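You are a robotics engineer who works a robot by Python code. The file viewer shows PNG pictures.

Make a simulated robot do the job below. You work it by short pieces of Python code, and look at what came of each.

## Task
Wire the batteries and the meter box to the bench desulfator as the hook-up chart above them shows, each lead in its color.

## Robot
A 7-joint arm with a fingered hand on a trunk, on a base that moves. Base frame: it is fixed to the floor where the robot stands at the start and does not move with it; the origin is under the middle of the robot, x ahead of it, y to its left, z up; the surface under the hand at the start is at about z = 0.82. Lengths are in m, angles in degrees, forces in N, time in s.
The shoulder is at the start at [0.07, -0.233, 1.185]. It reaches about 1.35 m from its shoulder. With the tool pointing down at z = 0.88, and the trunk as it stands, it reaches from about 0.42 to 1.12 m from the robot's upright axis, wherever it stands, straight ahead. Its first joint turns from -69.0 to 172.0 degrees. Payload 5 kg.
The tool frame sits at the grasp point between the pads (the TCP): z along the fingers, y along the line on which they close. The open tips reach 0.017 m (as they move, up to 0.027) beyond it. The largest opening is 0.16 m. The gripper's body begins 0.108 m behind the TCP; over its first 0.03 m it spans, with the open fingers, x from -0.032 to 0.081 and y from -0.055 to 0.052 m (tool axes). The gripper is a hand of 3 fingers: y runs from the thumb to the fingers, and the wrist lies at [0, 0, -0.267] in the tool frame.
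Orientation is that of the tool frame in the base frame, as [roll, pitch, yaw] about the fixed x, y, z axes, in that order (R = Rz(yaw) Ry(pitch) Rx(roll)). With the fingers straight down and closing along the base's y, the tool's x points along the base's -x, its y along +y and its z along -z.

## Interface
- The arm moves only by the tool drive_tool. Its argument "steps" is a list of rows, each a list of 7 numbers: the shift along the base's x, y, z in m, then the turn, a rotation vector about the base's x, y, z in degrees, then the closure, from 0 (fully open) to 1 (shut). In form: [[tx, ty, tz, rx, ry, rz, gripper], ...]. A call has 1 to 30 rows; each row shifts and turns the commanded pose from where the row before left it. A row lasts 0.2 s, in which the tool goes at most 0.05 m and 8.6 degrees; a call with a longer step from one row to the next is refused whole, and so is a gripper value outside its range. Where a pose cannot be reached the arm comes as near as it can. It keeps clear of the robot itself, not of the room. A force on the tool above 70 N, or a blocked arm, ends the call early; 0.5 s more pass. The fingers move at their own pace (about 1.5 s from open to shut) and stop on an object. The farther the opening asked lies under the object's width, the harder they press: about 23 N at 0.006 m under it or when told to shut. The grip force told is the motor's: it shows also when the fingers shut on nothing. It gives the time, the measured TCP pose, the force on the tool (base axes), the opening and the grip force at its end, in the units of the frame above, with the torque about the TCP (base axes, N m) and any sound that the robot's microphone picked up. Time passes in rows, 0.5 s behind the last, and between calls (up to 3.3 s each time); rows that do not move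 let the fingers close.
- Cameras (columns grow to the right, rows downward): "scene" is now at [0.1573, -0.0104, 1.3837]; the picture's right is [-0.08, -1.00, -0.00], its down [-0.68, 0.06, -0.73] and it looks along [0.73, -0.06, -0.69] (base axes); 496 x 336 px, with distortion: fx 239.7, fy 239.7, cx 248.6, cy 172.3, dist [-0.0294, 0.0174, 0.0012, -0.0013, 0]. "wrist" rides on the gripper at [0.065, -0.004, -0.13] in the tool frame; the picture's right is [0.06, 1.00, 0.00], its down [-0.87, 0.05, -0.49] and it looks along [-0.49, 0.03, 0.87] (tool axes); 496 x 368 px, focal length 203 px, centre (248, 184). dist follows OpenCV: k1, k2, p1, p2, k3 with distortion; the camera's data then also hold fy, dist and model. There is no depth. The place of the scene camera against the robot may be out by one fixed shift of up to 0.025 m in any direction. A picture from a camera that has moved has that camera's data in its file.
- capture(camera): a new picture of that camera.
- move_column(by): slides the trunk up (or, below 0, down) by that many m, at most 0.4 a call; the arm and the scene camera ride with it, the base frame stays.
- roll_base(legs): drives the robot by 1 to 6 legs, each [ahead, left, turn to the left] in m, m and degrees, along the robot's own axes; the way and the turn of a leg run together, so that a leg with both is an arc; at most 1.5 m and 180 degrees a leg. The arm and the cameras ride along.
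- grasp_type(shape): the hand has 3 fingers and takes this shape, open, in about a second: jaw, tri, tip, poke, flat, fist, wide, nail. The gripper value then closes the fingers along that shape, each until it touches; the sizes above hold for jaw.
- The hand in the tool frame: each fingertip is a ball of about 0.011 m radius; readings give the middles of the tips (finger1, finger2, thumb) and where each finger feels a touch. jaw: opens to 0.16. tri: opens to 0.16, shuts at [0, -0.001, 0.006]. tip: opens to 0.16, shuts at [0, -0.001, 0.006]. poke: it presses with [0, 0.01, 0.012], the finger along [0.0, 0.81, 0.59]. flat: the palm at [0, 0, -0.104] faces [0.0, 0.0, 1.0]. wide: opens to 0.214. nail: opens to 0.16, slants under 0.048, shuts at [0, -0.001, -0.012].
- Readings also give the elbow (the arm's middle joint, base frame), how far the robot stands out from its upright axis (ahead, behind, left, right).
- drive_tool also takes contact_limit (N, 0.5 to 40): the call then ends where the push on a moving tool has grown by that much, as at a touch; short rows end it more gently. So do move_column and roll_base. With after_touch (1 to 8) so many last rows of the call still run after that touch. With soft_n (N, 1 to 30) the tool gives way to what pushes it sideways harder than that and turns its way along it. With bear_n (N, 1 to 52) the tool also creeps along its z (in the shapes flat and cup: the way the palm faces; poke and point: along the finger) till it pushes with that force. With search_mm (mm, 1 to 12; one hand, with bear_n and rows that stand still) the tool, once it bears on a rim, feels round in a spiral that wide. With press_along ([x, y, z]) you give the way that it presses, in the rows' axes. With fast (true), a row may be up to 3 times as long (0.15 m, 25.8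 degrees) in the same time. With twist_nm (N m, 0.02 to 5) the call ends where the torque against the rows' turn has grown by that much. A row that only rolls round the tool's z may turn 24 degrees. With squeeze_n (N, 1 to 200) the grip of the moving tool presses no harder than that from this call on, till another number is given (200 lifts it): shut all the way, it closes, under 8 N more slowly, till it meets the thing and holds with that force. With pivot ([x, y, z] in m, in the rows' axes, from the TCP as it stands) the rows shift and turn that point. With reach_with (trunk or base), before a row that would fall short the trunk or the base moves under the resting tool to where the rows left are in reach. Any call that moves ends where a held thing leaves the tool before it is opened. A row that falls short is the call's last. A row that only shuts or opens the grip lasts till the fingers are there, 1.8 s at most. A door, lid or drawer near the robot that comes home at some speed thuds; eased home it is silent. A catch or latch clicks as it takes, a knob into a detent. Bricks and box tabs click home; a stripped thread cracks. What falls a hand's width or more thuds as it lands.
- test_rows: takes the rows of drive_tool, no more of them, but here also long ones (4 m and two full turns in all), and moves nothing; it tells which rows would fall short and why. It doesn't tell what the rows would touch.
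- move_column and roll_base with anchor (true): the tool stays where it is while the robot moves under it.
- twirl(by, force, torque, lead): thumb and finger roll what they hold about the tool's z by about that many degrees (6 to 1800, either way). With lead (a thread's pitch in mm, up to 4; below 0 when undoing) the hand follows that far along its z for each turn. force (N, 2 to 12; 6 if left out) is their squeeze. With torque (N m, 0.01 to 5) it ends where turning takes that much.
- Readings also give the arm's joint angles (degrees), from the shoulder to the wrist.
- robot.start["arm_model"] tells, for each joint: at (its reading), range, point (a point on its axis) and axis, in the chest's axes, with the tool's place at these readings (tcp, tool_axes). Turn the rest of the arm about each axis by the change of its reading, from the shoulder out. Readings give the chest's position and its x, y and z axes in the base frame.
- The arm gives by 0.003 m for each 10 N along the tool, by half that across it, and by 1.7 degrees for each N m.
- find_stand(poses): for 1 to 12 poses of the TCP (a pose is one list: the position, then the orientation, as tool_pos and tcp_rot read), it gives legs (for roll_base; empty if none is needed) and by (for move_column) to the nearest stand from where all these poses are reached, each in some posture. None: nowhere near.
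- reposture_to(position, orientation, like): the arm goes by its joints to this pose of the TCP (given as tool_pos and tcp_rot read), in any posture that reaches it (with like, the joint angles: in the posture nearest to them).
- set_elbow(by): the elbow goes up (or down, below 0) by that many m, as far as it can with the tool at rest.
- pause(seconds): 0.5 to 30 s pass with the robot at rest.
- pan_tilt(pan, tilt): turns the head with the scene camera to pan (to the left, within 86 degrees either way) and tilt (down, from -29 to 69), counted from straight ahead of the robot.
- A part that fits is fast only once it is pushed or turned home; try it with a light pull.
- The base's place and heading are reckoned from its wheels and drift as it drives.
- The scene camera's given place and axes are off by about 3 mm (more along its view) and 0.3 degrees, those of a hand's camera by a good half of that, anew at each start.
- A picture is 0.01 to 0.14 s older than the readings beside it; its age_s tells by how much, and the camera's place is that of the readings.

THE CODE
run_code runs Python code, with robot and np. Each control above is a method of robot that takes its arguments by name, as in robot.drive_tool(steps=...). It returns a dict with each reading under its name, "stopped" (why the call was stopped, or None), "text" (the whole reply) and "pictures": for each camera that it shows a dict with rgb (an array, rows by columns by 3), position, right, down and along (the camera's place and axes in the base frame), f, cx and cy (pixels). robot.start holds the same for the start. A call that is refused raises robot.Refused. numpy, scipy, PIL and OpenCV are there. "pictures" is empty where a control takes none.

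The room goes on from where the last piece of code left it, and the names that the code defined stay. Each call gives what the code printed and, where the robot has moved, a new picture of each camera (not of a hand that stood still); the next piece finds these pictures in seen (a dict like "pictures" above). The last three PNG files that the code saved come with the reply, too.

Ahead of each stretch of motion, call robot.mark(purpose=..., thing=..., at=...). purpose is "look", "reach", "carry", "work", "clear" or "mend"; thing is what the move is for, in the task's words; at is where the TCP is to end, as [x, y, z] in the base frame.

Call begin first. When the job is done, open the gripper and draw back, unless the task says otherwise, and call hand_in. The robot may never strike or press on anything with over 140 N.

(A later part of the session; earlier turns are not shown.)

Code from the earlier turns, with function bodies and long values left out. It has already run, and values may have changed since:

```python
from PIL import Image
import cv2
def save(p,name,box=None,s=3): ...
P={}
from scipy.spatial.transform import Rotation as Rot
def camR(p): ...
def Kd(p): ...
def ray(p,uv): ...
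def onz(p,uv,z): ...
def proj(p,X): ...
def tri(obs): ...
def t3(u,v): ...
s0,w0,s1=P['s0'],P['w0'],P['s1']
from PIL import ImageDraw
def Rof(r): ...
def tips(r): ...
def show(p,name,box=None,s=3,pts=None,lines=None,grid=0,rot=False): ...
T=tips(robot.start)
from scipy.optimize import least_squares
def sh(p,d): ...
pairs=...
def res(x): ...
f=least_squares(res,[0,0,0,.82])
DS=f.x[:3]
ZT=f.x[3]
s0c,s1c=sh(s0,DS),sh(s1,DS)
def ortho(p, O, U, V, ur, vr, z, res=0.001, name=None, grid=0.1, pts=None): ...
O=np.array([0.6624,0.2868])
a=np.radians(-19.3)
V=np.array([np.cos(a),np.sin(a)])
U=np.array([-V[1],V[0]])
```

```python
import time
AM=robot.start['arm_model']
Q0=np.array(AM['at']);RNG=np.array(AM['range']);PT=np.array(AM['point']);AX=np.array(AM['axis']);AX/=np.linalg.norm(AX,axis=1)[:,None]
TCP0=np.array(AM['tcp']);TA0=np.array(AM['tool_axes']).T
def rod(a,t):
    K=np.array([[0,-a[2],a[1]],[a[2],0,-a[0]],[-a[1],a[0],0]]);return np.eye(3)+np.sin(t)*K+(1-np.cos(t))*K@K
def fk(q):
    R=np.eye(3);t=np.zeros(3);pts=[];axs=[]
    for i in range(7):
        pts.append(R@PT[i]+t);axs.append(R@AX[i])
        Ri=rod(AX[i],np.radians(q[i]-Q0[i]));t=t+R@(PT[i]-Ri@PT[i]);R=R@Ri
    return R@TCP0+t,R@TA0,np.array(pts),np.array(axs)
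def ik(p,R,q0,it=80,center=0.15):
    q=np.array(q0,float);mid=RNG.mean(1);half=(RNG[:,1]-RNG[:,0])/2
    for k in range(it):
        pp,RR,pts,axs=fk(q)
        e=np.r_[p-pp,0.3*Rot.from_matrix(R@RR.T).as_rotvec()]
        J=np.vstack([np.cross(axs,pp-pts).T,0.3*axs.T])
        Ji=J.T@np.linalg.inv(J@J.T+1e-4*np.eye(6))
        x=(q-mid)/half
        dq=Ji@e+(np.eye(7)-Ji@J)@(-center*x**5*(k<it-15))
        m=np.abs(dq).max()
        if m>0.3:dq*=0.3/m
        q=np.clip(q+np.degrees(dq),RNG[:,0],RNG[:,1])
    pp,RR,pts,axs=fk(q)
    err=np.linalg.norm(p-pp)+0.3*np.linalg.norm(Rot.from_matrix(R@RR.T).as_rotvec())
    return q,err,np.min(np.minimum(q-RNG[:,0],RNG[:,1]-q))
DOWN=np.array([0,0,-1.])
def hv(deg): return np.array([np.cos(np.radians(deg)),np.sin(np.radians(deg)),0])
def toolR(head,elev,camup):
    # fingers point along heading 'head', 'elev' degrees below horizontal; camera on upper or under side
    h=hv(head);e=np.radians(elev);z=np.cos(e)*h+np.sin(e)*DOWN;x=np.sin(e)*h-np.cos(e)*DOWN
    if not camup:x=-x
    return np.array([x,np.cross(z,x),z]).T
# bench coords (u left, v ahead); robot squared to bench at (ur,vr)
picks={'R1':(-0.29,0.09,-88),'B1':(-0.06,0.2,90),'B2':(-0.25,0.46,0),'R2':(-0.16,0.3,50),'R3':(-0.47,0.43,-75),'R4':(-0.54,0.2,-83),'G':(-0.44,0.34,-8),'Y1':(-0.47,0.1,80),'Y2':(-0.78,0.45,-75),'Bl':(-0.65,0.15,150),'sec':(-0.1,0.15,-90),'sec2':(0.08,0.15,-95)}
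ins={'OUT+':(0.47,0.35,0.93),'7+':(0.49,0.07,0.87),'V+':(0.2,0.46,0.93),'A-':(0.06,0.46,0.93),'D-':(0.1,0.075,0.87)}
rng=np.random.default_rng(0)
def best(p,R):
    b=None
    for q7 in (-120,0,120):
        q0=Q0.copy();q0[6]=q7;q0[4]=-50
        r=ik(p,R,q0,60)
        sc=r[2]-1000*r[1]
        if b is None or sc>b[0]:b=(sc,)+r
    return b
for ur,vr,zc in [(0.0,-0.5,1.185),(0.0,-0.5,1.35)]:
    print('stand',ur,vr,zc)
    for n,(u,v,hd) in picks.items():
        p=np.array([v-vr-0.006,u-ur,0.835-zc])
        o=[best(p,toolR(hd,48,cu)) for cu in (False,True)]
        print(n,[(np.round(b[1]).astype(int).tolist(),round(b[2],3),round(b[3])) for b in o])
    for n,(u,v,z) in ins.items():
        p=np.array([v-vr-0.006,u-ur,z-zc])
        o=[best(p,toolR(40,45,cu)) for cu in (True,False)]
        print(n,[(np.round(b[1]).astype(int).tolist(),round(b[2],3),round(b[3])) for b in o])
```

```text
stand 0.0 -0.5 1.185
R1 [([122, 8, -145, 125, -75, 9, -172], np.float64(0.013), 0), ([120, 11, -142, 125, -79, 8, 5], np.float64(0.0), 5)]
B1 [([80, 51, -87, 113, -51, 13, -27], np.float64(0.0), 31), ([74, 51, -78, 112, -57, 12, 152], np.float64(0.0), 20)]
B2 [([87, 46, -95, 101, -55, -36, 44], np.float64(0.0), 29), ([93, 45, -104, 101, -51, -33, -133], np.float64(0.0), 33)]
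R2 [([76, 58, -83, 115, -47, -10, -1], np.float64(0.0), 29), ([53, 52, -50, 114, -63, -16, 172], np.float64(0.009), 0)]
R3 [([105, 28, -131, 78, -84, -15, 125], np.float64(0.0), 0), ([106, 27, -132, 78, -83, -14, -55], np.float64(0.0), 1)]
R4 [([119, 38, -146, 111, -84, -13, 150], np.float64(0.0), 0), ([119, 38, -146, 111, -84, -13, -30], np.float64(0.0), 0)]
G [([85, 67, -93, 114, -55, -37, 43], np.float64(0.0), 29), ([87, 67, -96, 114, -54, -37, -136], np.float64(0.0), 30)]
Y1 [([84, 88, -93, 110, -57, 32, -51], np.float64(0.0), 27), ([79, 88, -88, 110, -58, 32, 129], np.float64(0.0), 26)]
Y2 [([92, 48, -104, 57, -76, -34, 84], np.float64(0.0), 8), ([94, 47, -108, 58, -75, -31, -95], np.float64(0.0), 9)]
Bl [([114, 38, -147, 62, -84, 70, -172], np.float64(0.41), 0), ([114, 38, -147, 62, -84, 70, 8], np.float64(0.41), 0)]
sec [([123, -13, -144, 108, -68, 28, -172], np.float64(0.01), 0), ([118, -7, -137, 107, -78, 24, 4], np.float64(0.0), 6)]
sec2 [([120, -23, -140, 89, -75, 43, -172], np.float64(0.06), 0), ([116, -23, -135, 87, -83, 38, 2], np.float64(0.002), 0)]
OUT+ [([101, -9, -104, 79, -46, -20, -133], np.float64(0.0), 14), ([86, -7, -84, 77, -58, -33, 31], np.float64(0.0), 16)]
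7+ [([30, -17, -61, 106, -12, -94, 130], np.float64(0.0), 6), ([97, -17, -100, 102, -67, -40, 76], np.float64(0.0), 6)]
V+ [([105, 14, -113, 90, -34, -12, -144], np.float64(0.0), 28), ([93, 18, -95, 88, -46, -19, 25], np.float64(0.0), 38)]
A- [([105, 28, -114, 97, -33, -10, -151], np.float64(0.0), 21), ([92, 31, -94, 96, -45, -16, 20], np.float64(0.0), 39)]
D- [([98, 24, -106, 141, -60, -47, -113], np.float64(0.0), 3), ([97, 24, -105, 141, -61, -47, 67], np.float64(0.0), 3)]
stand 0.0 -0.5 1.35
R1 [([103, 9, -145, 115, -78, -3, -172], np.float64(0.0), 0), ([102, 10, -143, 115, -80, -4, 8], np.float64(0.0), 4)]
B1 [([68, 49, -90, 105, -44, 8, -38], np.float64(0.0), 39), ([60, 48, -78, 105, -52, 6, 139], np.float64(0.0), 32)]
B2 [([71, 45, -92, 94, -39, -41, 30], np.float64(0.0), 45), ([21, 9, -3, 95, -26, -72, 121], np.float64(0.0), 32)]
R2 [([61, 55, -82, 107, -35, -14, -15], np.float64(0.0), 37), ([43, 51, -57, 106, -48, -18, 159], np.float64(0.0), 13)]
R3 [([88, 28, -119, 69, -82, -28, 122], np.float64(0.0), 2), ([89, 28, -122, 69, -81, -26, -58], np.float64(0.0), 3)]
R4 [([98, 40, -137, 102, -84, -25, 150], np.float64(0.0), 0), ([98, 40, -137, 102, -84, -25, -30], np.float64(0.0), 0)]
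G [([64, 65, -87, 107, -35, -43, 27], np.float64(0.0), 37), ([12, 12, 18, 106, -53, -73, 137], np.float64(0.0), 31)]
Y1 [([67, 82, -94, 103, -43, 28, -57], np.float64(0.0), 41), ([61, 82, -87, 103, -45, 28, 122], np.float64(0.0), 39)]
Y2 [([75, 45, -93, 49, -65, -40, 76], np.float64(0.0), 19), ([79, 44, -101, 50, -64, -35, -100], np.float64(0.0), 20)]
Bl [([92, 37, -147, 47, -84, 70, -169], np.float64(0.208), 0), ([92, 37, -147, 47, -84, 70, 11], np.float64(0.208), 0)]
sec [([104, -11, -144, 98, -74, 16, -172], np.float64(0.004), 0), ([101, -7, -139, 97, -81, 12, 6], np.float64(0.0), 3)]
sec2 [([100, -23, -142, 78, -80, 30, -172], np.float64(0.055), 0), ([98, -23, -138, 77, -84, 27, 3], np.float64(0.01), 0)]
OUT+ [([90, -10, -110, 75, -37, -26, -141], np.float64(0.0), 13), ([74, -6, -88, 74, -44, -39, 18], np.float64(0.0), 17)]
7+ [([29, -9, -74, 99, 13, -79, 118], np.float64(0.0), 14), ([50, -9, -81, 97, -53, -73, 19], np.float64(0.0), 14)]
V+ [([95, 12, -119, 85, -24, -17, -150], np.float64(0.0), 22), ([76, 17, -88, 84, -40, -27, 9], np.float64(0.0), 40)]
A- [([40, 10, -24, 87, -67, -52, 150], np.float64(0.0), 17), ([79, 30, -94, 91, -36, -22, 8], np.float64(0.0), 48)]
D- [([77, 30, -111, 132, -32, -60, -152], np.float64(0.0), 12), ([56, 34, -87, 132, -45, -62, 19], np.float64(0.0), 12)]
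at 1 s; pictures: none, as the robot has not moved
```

```python
KM=np.array([[[0,-a[2],a[1]],[a[2],0,-a[0]],[-a[1],a[0],0]] for a in AX]);KM2=KM@KM
def fkb(q):
    n=len(q);R=np.tile(np.eye(3),(n,1,1));t=np.zeros((n,3));pts=np.zeros((n,7,3));axs=np.zeros((n,7,3))
    for i in range(7):
        pts[:,i]=R@PT[i]+t;axs[:,i]=R@AX[i]
        th=np.radians(q[:,i]-Q0[i])[:,None,None]
        Ri=np.eye(3)+np.sin(th)*KM[i]+(1-np.cos(th))*KM2[i]
        t=t+np.einsum('nij,nj->ni',R,PT[i]-Ri@PT[i]);R=R@Ri
    return R@TCP0+t,R@TA0,pts,axs
def ikb(p,R,q,it=70):
    q=q.copy();mid=RNG.mean(1);half=(RNG[:,1]-RNG[:,0])/2
    for k in range(it):
        pp,RR,pts,axs=fkb(q)
        e=np.c_[p-pp,0.3*Rot.from_matrix(R@RR.transpose(0,2,1)).as_rotvec()]
        J=np.concatenate([np.cross(axs,pp[:,None]-pts),0.3*axs],2).transpose(0,2,1)
        m=np.minimum(q-RNG[:,0],RNG[:,1]-q)
        Ji=J.transpose(0,2,1)@np.linalg.inv(J@J.transpose(0,2,1)+3e-4*np.eye(6))
        g=-np.sign(q-mid)*np.exp(-m/15)*0.3*(k<it-12)
        dq=(Ji@e[...,None])[...,0]+((np.eye(7)-Ji@J)@g[...,None])[...,0]
        dq*=np.minimum(1,0.3/np.abs(dq).max(1))[:,None]
        q=np.clip(q+np.degrees(dq),RNG[:,0],RNG[:,1])
    pp,RR,pts,axs=fkb(q)
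    err=np.linalg.norm(p-pp,axis=1)+0.3*np.linalg.norm(Rot.from_matrix(R@RR.transpose(0,2,1)).as_rotvec(),axis=1)
    return q,err,np.minimum(q-RNG[:,0],RNG[:,1]-q).min(1),pts
SEEDS=np.array([[90,30,-100,95,-50,0,q7] for q7 in(-110,0,110)]+[[60,30,-30,90,-30,-70,q7] for q7 in(-110,0,110)]+[[110,50,-140,80,-30,90,q7] for q7 in(-110,0,110)],float)
def bestb(poses):
    n=len(poses);s=len(SEEDS)
    p=np.repeat(np.array([a for a,b in poses]),s,0);R=np.repeat(np.array([b for a,b in poses]),s,0)
    q,e,m,pts=ikb(p,R,np.tile(SEEDS,(n,1)))
    sc=(m-1000*np.maximum(e-0.001,0)).reshape(n,s);i=sc.argmax(1)
    return sc.max(1),q.reshape(n,s,7)[np.arange(n),i]
def evalstand(ur,vr,hd,zc,el=50):
    Rz=rod([0,0,1],-np.radians(hd));poses=[]
    for n,(u,v,h) in picks.items():
        for cu in(False,True): poses.append((Rz@np.array([v-vr,u-ur,0.835-zc]),Rz@toolR(h,el,cu)))
    for n,(u,v,z) in ins.items():
        for cu in(True,False): poses.append((Rz@np.array([v-vr,u-ur,z-zc]),Rz@toolR(45,90-el,cu)))
    sc,q=bestb(poses);return sc.reshape(-1,2),q.reshape(-1,2,7)
print(list(picks)+list(ins))
t0=time.time()
for zc in(1.3,1.5):
  for ur,vr,hd in[(0,-.5,0),(0.15,-.5,0),(0.15,-.45,20),(0,-.45,20),(0,-.45,-20),(-.2,-.45,20),(-.2,-.45,0),(0.15,-.4,0)]:
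    sc,q=evalstand(ur,vr,hd,zc)
    print(zc,ur,vr,hd,' '.join('%d/%d'%tuple(s) for s in sc))
print(time.time()-t0)
```

```text
['R1', 'B1', 'B2', 'R2', 'R3', 'R4', 'G', 'Y1', 'Y2', 'Bl', 'sec', 'sec2', 'OUT+', '7+', 'V+', 'A-', 'D-']
1.3 0 -0.5 0 -6/4 36/27 38/34 35/9 8/6 1/1 36/29 35/35 32/31 -159/-142 -4/6 -33/0 16/19 15/17 25/43 18/50 8/9
1.3 0.15 -0.5 0 -11/1 38/35 44/28 39/17 16/16 6/5 43/19 26/25 40/39 -122/-246 -39/5 0/6 24/35 26/26 17/50 16/48 5/5
1.3 0.15 -0.45 20 -150/-146 24/24 36/21 26/7 12/11 7/21 31/19 33/33 41/37 3/3 1/1 5/5 28/33 15/15 7/33 7/32 -104/-112
1.3 0 -0.45 20 0/0 21/21 31/31 20/0 3/0 -31/-51 23/22 29/29 24/24 16/16 4/5 6/8 34/42 29/29 16/38 6/33 -43/-43
1.3 0 -0.45 -20 -18/7 40/28 38/33 39/11 10/8 5/6 39/30 34/33 36/34 -271/-125 -49/-10 -196/-228 -70/-19 4/4 15/21 19/33 10/13
1.3 -0.2 -0.45 20 5/6 23/12 27/27 20/8 0/1 -57/-31 18/18 14/13 10/9 -35/21 6/8 1/3 19/22 13/15 26/48 19/41 11/11
1.3 -0.2 -0.45 0 9/8 34/16 30/30 30/9 3/4 -3/4 25/25 19/19 12/10 7/7 -16/-6 -230/-262 -87/-43 -54/-41 21/25 21/39 19/20
1.3 0.15 -0.4 0 -5/-1 26/26 37/23 27/11 11/9 5/3 32/17 30/30 36/36 -276/-211 4/5 9/9 28/35 18/18 11/37 8/35 -65/-69
1.5 0 -0.5 0 -28/3 48/41 57/39 48/33 26/28 13/12 49/43 50/48 39/36 -148/-125 -32/3 -54/-6 14/18 19/20 31/39 37/51 25/25
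1.5 0.15 -0.5 0 2/3 47/44 59/44 52/34 37/39 23/23 57/45 44/43 -6/-11 2/2 -28/4 -13/2 26/33 34/36 38/52 34/59 22/21
1.5 0.15 -0.45 20 3/3 39/39 49/43 40/36 30/32 25/25 45/36 51/45 42/41 10/-93 4/3 5/5 40/44 30/30 36/44 32/43 13/13
1.5 0 -0.45 20 3/2 36/36 45/43 35/32 19/18 14/12 37/37 42/42 45/47 11/8 5/5 6/5 31/41 33/35 41/49 36/44 16/16
1.5 0 -0.45 -20 -35/2 43/39 42/30 52/32 31/32 14/12 53/39 41/39 30/26 -120/-120 -25/-26 -118/-118 -18/-3 9/9 16/19 27/31 28/28
1.5 -0.2 -0.45 20 5/5 39/35 47/43 36/34 9/8 0/2 32/32 29/29 28/29 16/15 5/4 -4/0 15/20 13/15 34/47 40/52 27/27
1.5 -0.2 -0.45 0 5/4 48/35 50/36 45/33 12/11 1/4 40/39 35/35 31/33 15/14 -67/-21 -106/-106 -132/-119 -29/-20 18/23 29/37 33/33
1.5 0.15 -0.4 0 1/1 41/41 51/41 42/36 29/30 22/21 46/39 49/48 43/41 -111/-111 3/4 5/4 29/36 34/34 38/48 34/46 15/14
4.8868937492370605
at 1 s; pictures: none, as the robot has not moved
```

```python
def uvof(X): return np.array([(np.array(X)[:2]-O)@U,(np.array(X)[:2]-O)@V,X[2] if len(X)>2 else 0])
def xy(u,v,z=0): return np.array([*(O+u*U+v*V),z])
for a in [(295,808),(140,995),(220,900)]:
    print('baseboard',uvof(onz(s0c,t3(*a),0)))
for a in [(550,875),(1045,1000),(1350,800),(1480,828)]:
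    print('feet',uvof(onz(s0c,t3(*a),0)))
picks['sec3']=(-0.25,0.3,-105);picks['sec4']=(-0.2,0.1,-120)
print(list(picks)+list(ins))
for el in(40,50):
  for zc in(1.35,1.5):
    for ur,vr,hd in[(0.08,-.45,15),(0.08,-.45,25),(0.1,-.5,15),(0.1,-.42,10),(0.1,-.55,20)]:
      sc,q=evalstand(ur,vr,hd,zc,el)
      print(el,zc,ur,vr,hd,' '.join('%d/%d'%tuple(s) for s in sc))
```

```text
baseboard [0.5564 0.0075 0.    ]
baseboard [ 0.5821 -0.3182  0.    ]
baseboard [ 0.5687 -0.1679  0.    ]
feet [0.021  0.0214 0.    ]
feet [-0.8419  0.0462 -0.    ]
feet [-1.4364  0.5459  0.    ]
feet [-1.6553  0.549   0.    ]
['R1', 'B1', 'B2', 'R2', 'R3', 'R4', 'G', 'Y1', 'Y2', 'Bl', 'sec', 'sec2', 'sec3', 'sec4', 'OUT+', '7+', 'V+', 'A-', 'D-']
40 1.35 0.08 -0.45 15 -88/-88 30/30 35/35 28/26 12/10 5/4 30/30 43/43 43/42 -94/-280 0/0 1/2 -54/-43 1/1 34/36 26/26 16/42 11/38 0/0
40 1.35 0.08 -0.45 25 -131/-131 27/27 32/32 26/26 12/16 7/5 28/28 39/34 43/42 -21/-82 0/0 1/2 -87/-69 0/0 36/35 23/23 14/37 9/33 -52/-53
40 1.35 0.1 -0.5 15 -91/-91 36/36 42/42 34/27 16/14 8/5 36/34 47/47 47/48 -64/-64 0/0 0/1 -50/-50 0/0 30/38 26/25 14/45 10/45 4/3
40 1.35 0.1 -0.42 10 -86/-86 29/29 34/34 27/26 12/10 6/4 29/29 45/45 43/42 -176/-297 0/0 3/3 -50/-32 1/1 34/36 25/25 16/40 10/36 -17/-17
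40 1.35 0.1 -0.55 20 -105/-101 40/37 47/44 38/28 18/18 9/7 40/36 45/45 47/46 -32/-32 -20/-16 -4/0 -59/-59 -22/-22 27/40 30/29 12/45 11/47 6/6
40 1.5 0.08 -0.45 15 -24/-24 43/42 47/45 41/41 23/24 16/15 41/42 56/45 52/47 5/-177 0/0 1/0 -13/0 3/2 25/41 33/37 26/50 23/46 13/13
40 1.5 0.08 -0.45 25 -18/-18 39/40 44/44 38/38 23/24 18/17 40/40 48/30 54/48 -181/-182 1/0 2/1 -35/0 3/2 29/48 35/35 24/45 20/41 11/10
40 1.5 0.1 -0.5 15 -5/-5 48/47 54/46 46/42 28/31 18/18 48/44 59/46 39/35 -4/-4 0/0 0/0 -3/-1 2/1 26/42 33/39 28/52 24/53 16/16
40 1.5 0.1 -0.42 10 -40/-40 42/41 46/45 40/40 23/24 17/16 41/41 57/52 52/48 -177/-177 0/0 1/0 -20/0 3/2 25/37 32/35 26/48 22/45 12/12
40 1.5 0.1 -0.55 20 -29/0 52/47 58/47 50/41 33/34 20/19 51/45 59/38 26/20 -56/-56 -26/0 -27/0 -5/-2 2/0 29/47 34/41 29/53 24/55 19/19
50 1.35 0.08 -0.45 15 -15/-15 27/27 38/28 27/9 12/10 6/3 31/18 40/40 39/36 -24/-25 3/4 6/7 -21/0 4/3 27/44 26/27 17/39 13/36 0/0
50 1.35 0.08 -0.45 25 -76/-76 23/23 34/24 25/5 12/10 8/6 30/21 34/32 39/36 8/8 2/2 5/6 -37/0 1/1 28/38 23/22 13/34 11/32 -41/-41
50 1.35 0.1 -0.5 15 -26/-8 33/33 44/33 34/18 15/14 8/5 38/20 45/45 41/42 -122/-160 1/3 4/6 0/0 3/2 25/47 27/27 21/45 17/42 3/4
50 1.35 0.1 -0.42 10 -11/-11 26/26 37/25 26/11 12/10 7/4 31/15 40/40 36/36 -54/-103 3/4 7/8 -26/1 4/4 27/41 24/25 15/38 12/35 -8/-8
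50 1.35 0.1 -0.55 20 -42/-18 37/35 49/35 38/19 18/17 9/7 41/27 44/44 44/43 0/-235 -18/2 2/4 0/0 1/1 28/50 28/28 23/49 19/47 6/6
50 1.5 0.08 -0.45 15 1/1 39/38 48/43 39/33 25/25 19/17 43/41 50/50 50/49 -14/-3 4/4 5/5 0/3 7/6 32/44 37/37 40/48 35/45 15/15
50 1.5 0.08 -0.45 25 1/0 36/36 45/41 36/35 25/25 21/19 41/39 49/40 52/53 4/10 5/4 6/6 -12/3 6/5 38/46 34/34 38/43 33/41 13/13
50 1.5 0.1 -0.5 15 -3/2 44/44 55/44 45/34 30/32 21/20 49/43 55/51 36/34 -98/-98 -2/4 4/4 1/3 6/5 33/45 38/38 39/54 35/51 18/17
50 1.5 0.1 -0.42 10 1/1 38/37 47/42 38/34 25/25 20/18 42/41 51/51 51/50 -23/-13 3/4 6/5 -2/3 7/6 31/41 35/36 39/47 34/44 14/14
50 1.5 0.1 -0.55 20 0/2 48/43 60/45 48/35 34/36 22/21 52/44 55/46 21/18 3/-3 -33/4 0/4 2/3 6/4 36/50 39/39 39/58 35/56 20/20
at 1 s; pictures: none, as the robot has not moved
```

```python
robot.mark(purpose="reach", thing="stand in front of batteries and leads", at=[0.685,0.108,1.068])
r=robot.roll_base(legs=[[0.262,0.512,0]],anchor=True)
print(r['text'])
def cap(c,name=None):
    r=robot.capture(camera=c); p=dict(r['pictures'][c])
    if name:P[name]=p
    return p
s2=cap('scene','s2');w2=cap('wrist','w2')
show(s2,'a.png',s=3)
```

```text
clock: 11.9
tool_pos: [0.6844, 0.1174, 1.0674]
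tcp_rot: [179.9, -0.2, -179.8]
ft_force: [0.5, 0.1, -0.2]
moment: [-0.05, 0.0, 0.04]
opening: 0.16
gripper_force: 0.0
shape: jaw
fingertips: [[0.0154, 0.0898, 0.0065], [-0.0144, 0.0897, 0.0068], [-0.0005, -0.0922, 0.0052]]
joint angles: [152.6, 61.7, -124.6, 142.1, -83.4, 33.9, 73.6]
elbow: [0.4571, -0.2507, 1.4377]
trunk travel left (down, up): [-0.576, 0.364]
robot x, y, heading: [0.2281, 0.4599, -0.1]
stands out: [0.514, 0.28, 0.28, 0.809]
chest position: [0.235, 0.4561, 1.1852]
chest axes: [[1.0, 0.0013, -0.0023], [-0.0013, 1.0, 0.0045], [0.0023, -0.0045, 1.0]]
head pan, tilt: [22.1, 21.9]
cut short: leg 1
at 12 s; pictures: scene, wrist, a.png
```

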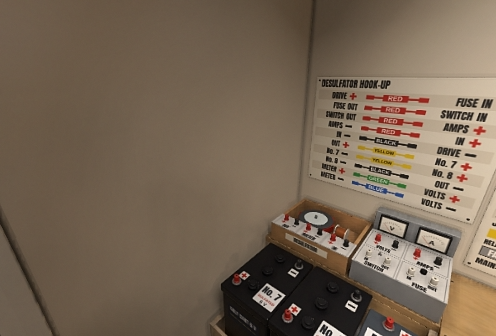

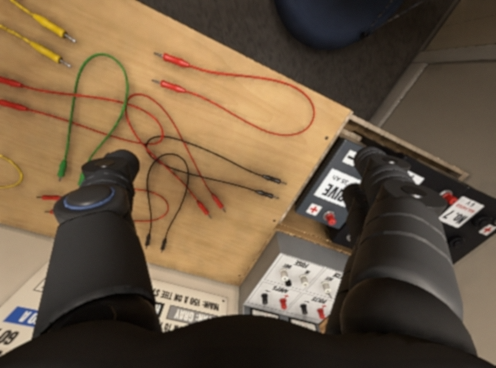

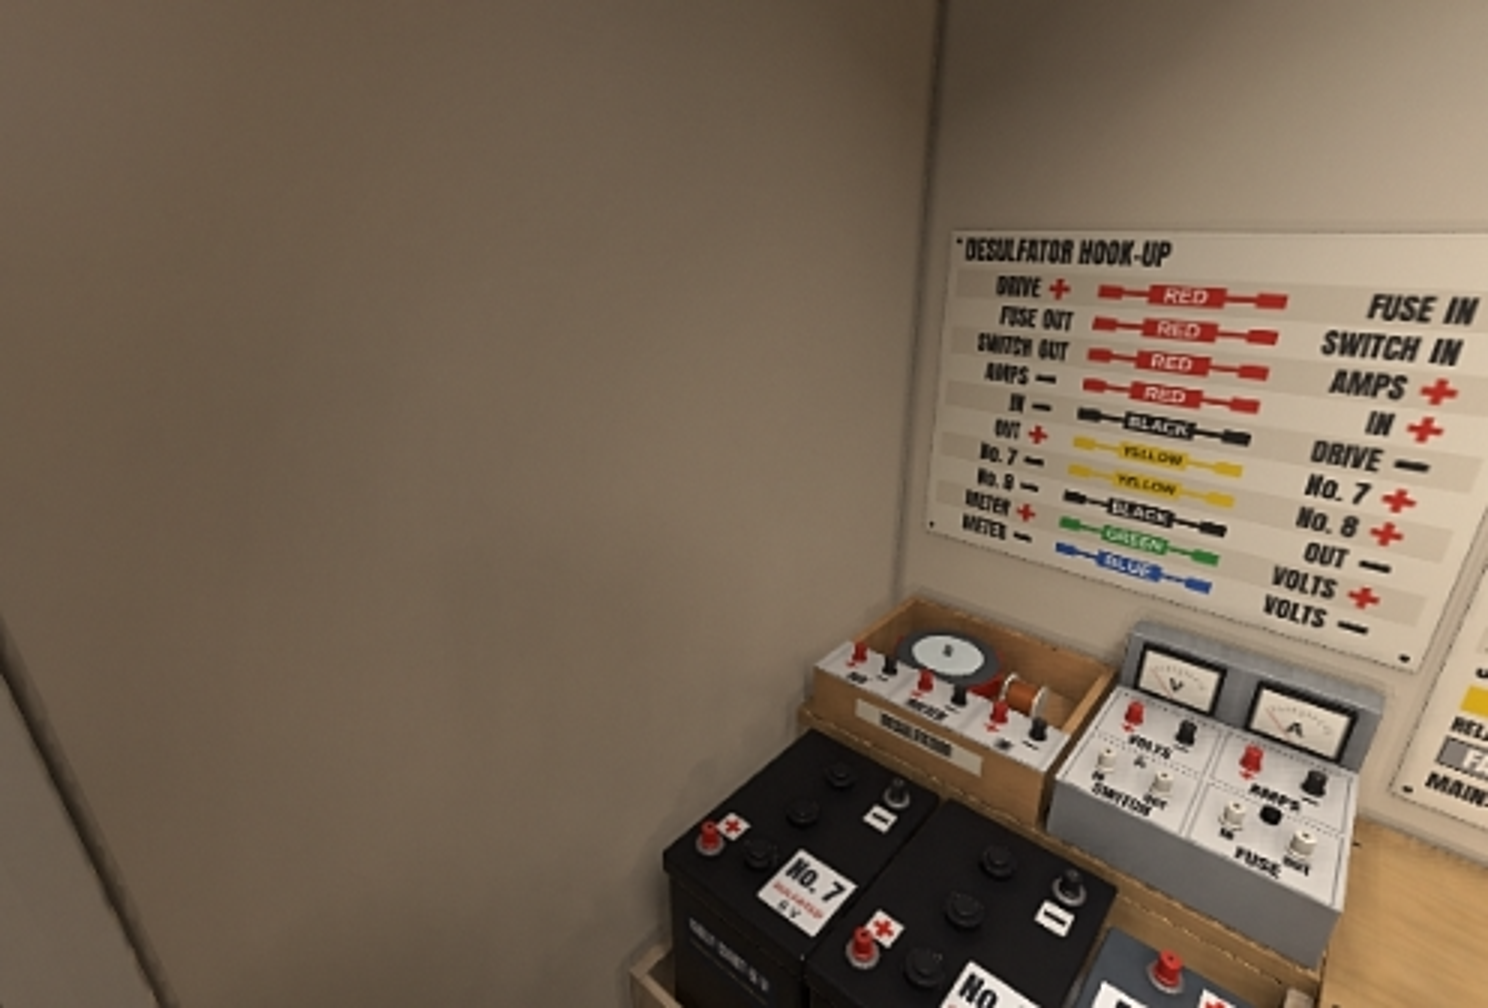

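```python
robot.mark(purpose="look", thing="jacks of batteries, desulfator and meter box", at=[0.685,0.117,1.068])
r=robot.pan_tilt(pan=-12,tilt=44)
s3=cap('scene','s3')
print({a:b for a,b in s3.items() if a!='rgb'})
show(s3,'a.png',s=3)
def avg(c,n=6,name=None):
    ps=[cap(c) for i in range(n)]; p=dict(ps[0]); p['rgb']=np.clip(np.mean([q['rgb'].astype(float) for q in ps],0)+.5,0,255).astype('u1')
    print('noise',np.std([q['rgb'].astype(float) for q in ps],0).mean())
    if name:P[name]=p
    return p
s3=avg('scene',6,'s3')
show(s3,'b.png',(130,70,330,240),7,grid=10)
```

```text
{'position': array([0.3829, 0.4342, 1.3827]), 'right': array([-0.2058, -0.9786, -0.0044]), 'down': array([-0.682 ,  0.1466, -0.7165]), 'along': array([ 0.7018, -0.1444, -0.6976]), 'f': 239.7, 'cx': 248.6, 'cy': 172.3, 'fy': 239.7, 'dist': array([-0.0294,  0.0174,  0.0012, -0.0013,  0.    ]), 'model': 'radial', 'age_s': 0.033}
noise 0.6629198779385035
at 13 s; pictures: scene, wrist, a.png, b.png
```

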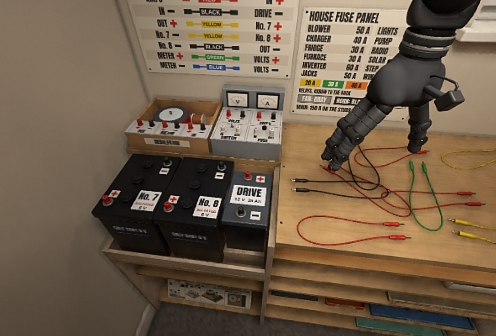

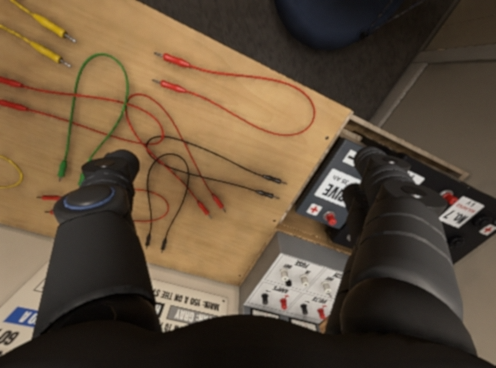

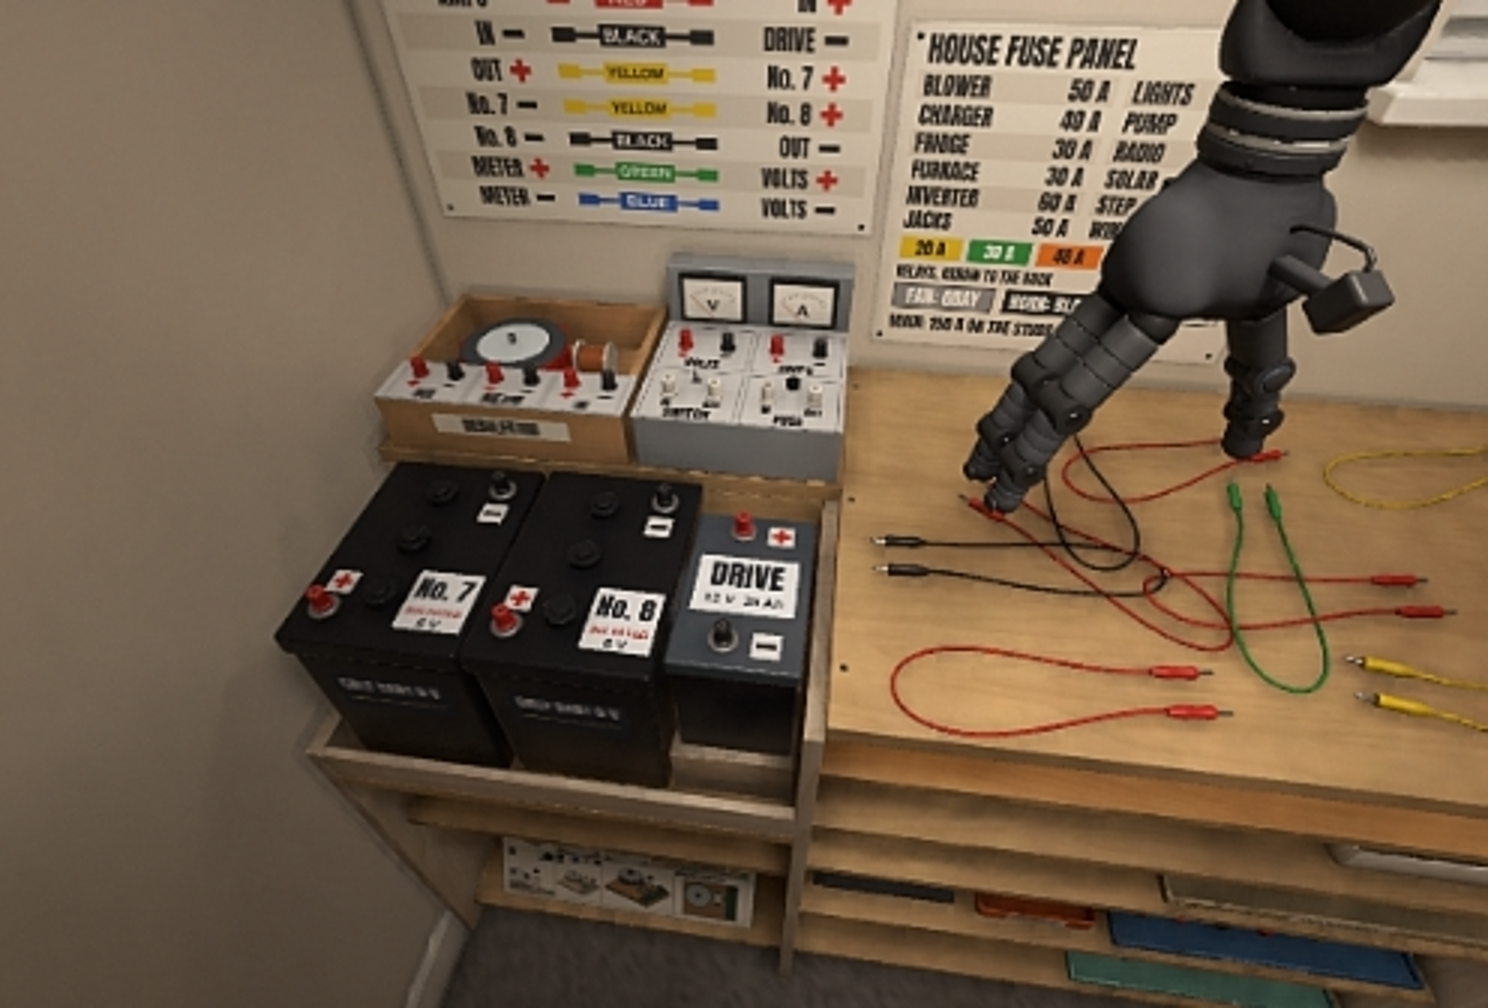

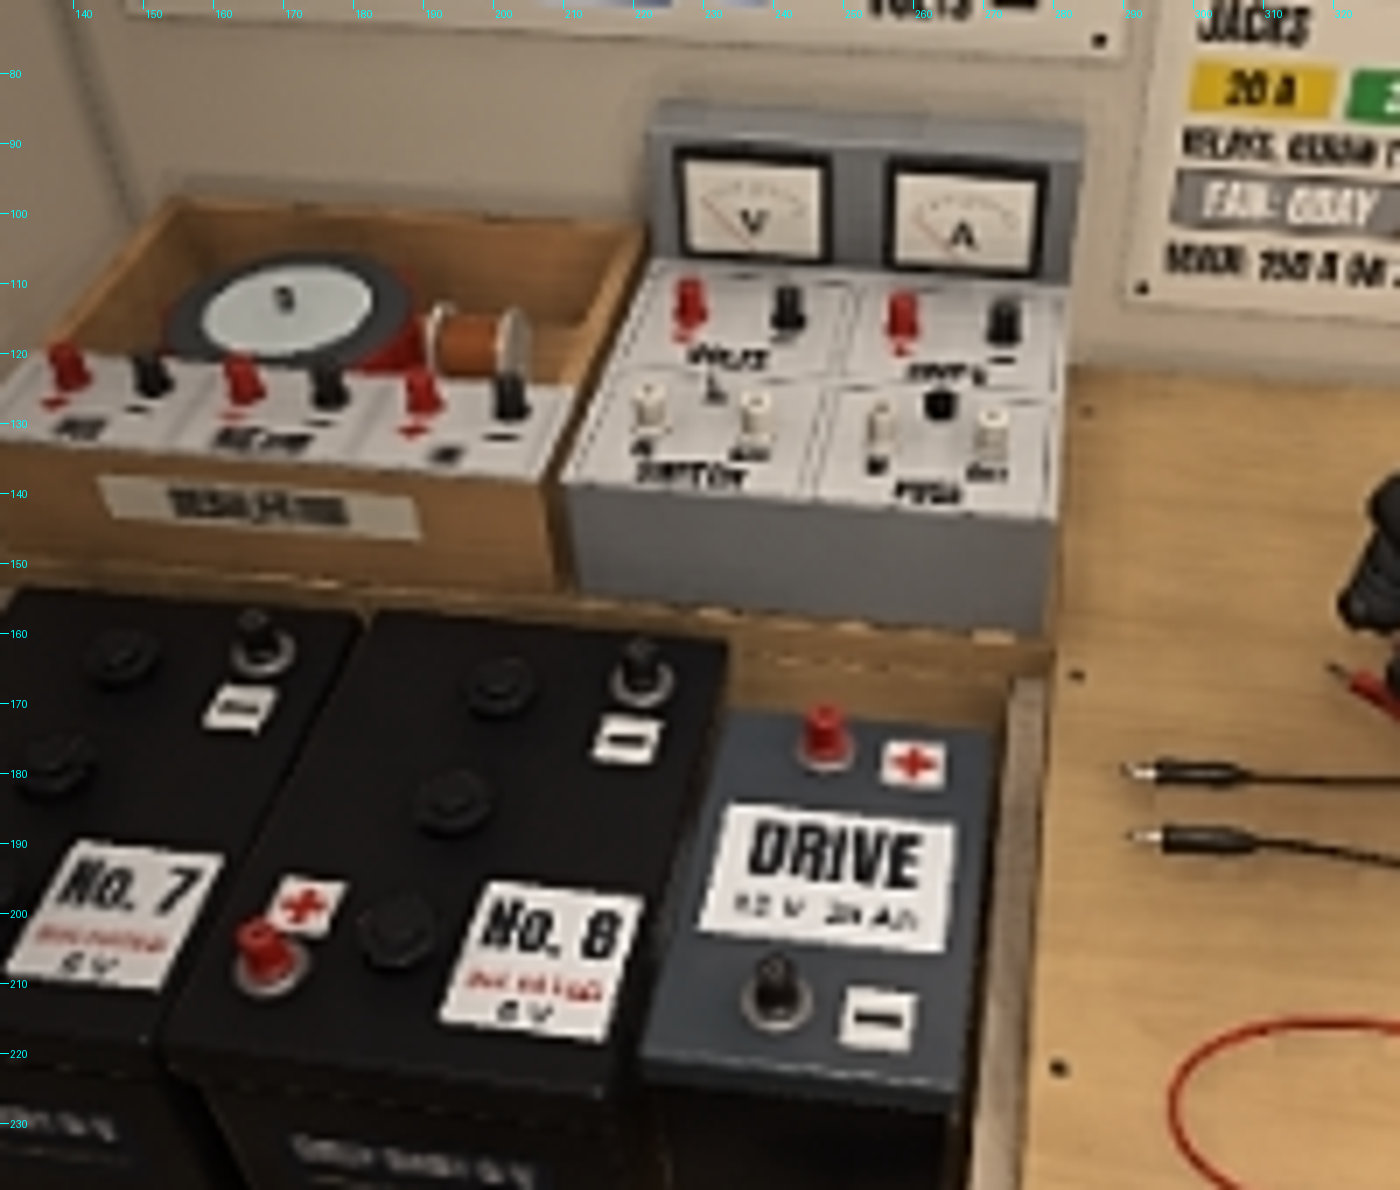

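```python
robot.mark(purpose="reach", thing="working height for the leads", at=[0.685,0.117,1.068])
r=robot.move_column(by=0.29,anchor=True)
print(r['text'])
s4=avg('scene',6,'s4');w4=avg('wrist',4,'w4')
print({a:b for a,b in s4.items() if a!='rgb'})
show(s4,'a.png',s=3)
```

```text
clock: 14.7
tool_pos: [0.685, 0.1153, 1.067]
tcp_rot: [179.9, -0.2, -179.8]
ft_force: [0.6, 1.0, 0.3]
moment: [0.01, -0.02, -0.04]
opening: 0.16
gripper_force: 0.1
shape: jaw
fingertips: [[0.0154, 0.0898, 0.0065], [-0.0144, 0.0897, 0.0068], [-0.0005, -0.0922, 0.0052]]
joint angles: [148.9, 62.5, -126.4, 143.9, -81.0, 28.6, 75.3]
elbow: [0.4683, -0.2599, 1.4592]
out of reach, approached as far as the arm can: row 1
trunk travel left (down, up): [-0.619, 0.321]
robot x, y, heading: [0.228, 0.4598, -0.1]
stands out: [0.512, 0.28, 0.28, 0.814]
chest position: [0.2342, 0.4556, 1.228]
chest axes: [[1.0, 0.0013, -0.0025], [-0.0013, 1.0, 0.0051], [0.0025, -0.0051, 1.0]]
head pan, tilt: [-12.0, 44.0]
noise 0.663123926451464
noise 4.103242601247214
{'position': array([0.3832, 0.4338, 1.4247]), 'right': array([-0.2059, -0.9786, -0.0045]), 'down': array([-0.6821,  0.1468, -0.7163]), 'along': array([ 0.7016, -0.1445, -0.6978]), 'f': 239.7, 'cx': 248.6, 'cy': 172.3, 'fy': 239.7, 'dist': array([-0.0294,  0.0174,  0.0012, -0.0013,  0.    ]), 'model': 'radial', 'age_s': 0.04}
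at 15 s; pictures: scene, wrist, a.png
```

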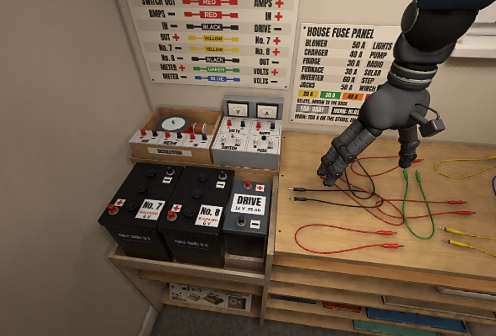

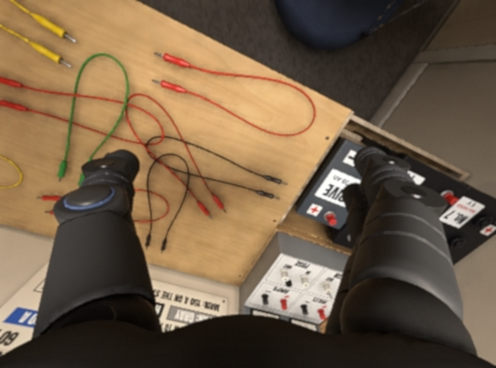

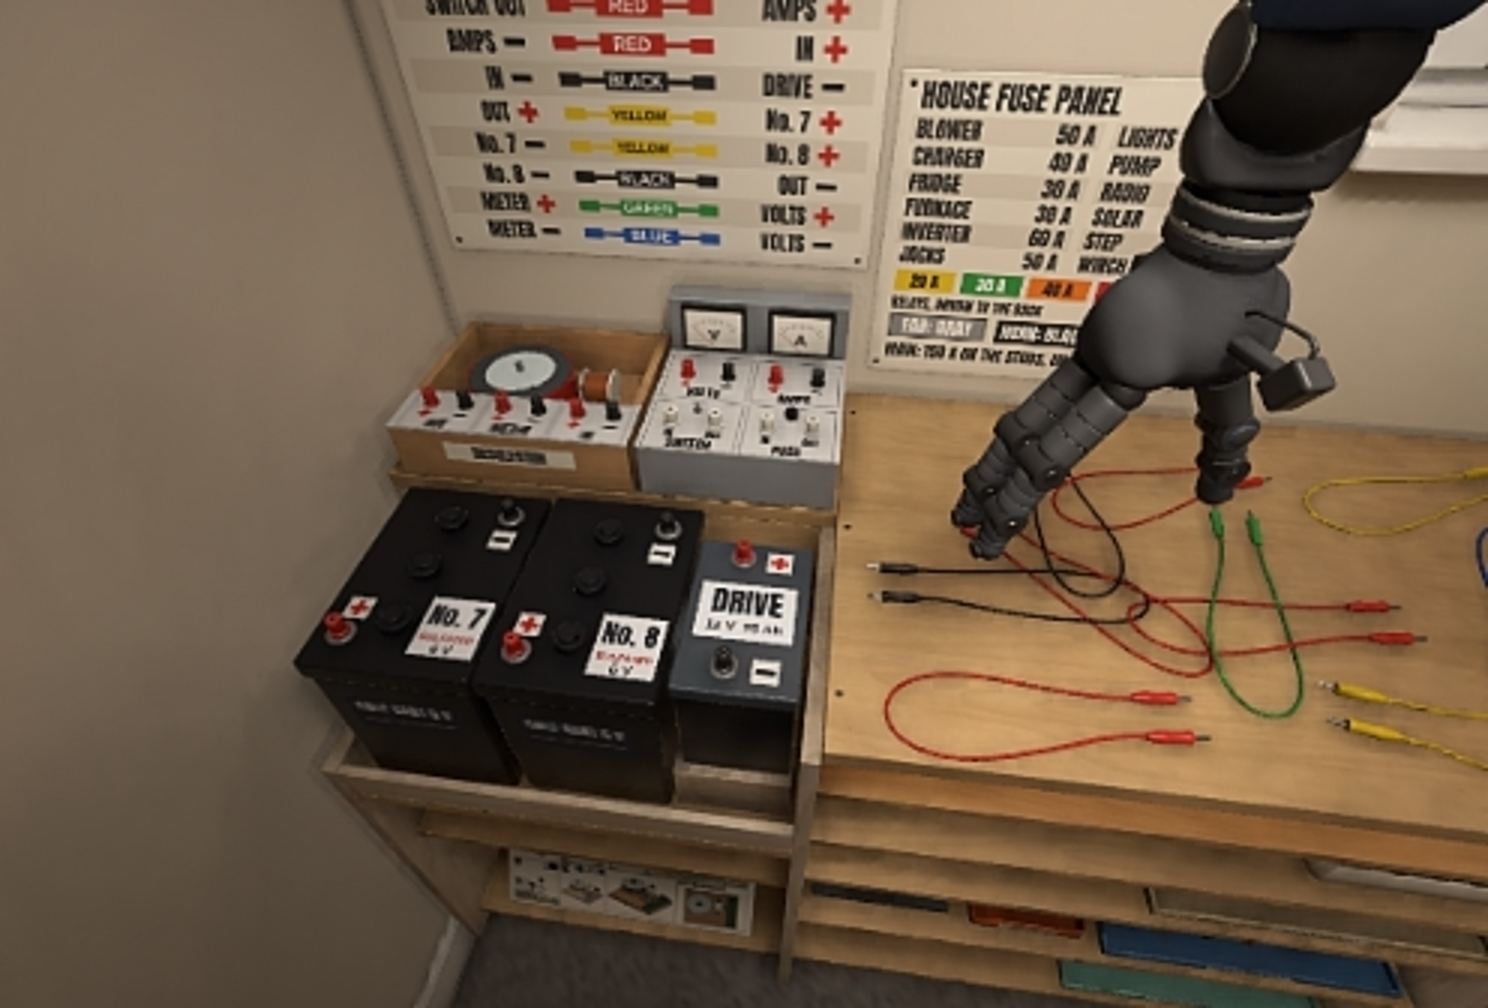

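```python
def tz(X,Y,box,s): return (box[0]+(X+.5)/s-.5, box[1]+(Y+.5)/s-.5)
J3={'OUT+':(64,348),'OUT-':(147,357),'MET+':(239,360),'MET-':(326,368),'IN+':(420,374),'IN-':(510,380),'V+':(690,285),'V-':(788,291),'A+':(903,297),'A-':(1005,303),'SWI':(648,391),'SWO':(757,399),'FUI':(882,407),'FUO':(993,415),'7-':(256,621),'8-':(641,649),'D+':(825,713),'D-':(775,965),'8+':(259,930)}
J3={k:tz(*v,(130,70),7) for k,v in J3.items()}
J3['7+']=t3(316,591)
# drift from the two wrist pictures
g0=cv2.cvtColor(w0['rgb'],cv2.COLOR_RGB2GRAY);g4=cv2.cvtColor(w4['rgb'],cv2.COLOR_RGB2GRAY)
pts=np.array([t3(*b) for a,b,h in pairs],'f4')
p4,st,er=cv2.calcOpticalFlowPyrLK(g0,g4,pts,None,winSize=(15,15),maxLevel=1)
dd=np.array([onz(w4,b,ZT)-onz(w0,a,ZT) for a,b in zip(pts,p4)]);print(dd)
DR=np.median(dd,0)
s3c=sh(s3,DS);s0d=sh(s0,DS+DR);s1d=sh(s1,DS+DR)
for n,a,b in [('D+',(428,425),(757,683)),('A-',(548,291),(896,586)),('A+',(514,287),(865,576)),('7+',(66,450),(496,627)),('8+',(196,475),(570,675)),('D-',(354,502),(681,738)),('OUT+',(217,285),(635,525))]:
    X,e=tri([(s0d,t3(*a)),(s1d,t3(*b)),(s3c,J3[n])]);print(n,X,uvof(X-DR),e)
show(s0,'a.png',(0,70,200,200),7,grid=10)
show(sh(s4,DS),'b.png',(290,60,470,220),7,grid=10,pts=tips(r))
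```

```text
[[ 0.002   0.0047  0.    ]
 [ 0.0005  0.0049  0.    ]
 [ 0.0014  0.0029  0.    ]
 [ 0.0022  0.003   0.    ]
 [ 0.0376  0.0709  0.    ]
 [ 0.0424  0.0178  0.    ]
 [ 0.0011  0.006   0.    ]
 [-0.0013  0.0086  0.    ]
 [ 0.0032  0.0096  0.    ]
 [ 0.0039  0.0091  0.    ]]
D+ [0.9073 0.3237 0.8444] [0.1082 0.2194 0.8444] [array([-0.7, -0.2]), array([0.7, 0.1]), array([-0.2,  0.4])]
A- [1.1079 0.1883 0.9162] [0.0467 0.4535 0.9162] [array([-0.2, -0.3]), array([0.3, 0. ]), array([-0.1,  0.4])]
A+ [1.1249 0.2374 0.9157] [0.0986 0.4533 0.9157] [array([-0.3, -0.2]), array([ 0.4, -0.1]), array([-0.1,  0.4])]
7+ [0.8869 0.7318 0.8494] [0.4866 0.0653 0.8494] [array([-0.5, -0.4]), array([0.4, 0.2]), array([-0.3,  0.4])]
8+ [0.8345 0.5646 0.8428] [0.3115 0.0711 0.8428] [array([-0.4, -0.3]), array([ 0.6, -0.1]), array([-0.3,  0.8])]
D- [0.7768 0.3705 0.8407] [0.1092 0.0807 0.8407] [array([-0. , -0.7]), array([0.4, 0. ]), array([-0.3,  1.1])]
OUT+ [1.1622 0.6508 0.9193] [0.5011 0.3518 0.9193] [array([-0.5, -0.1]), array([0.4, 0. ]), array([-0.1,  0.3])]
at 15 s; pictures: a.png, b.png
```

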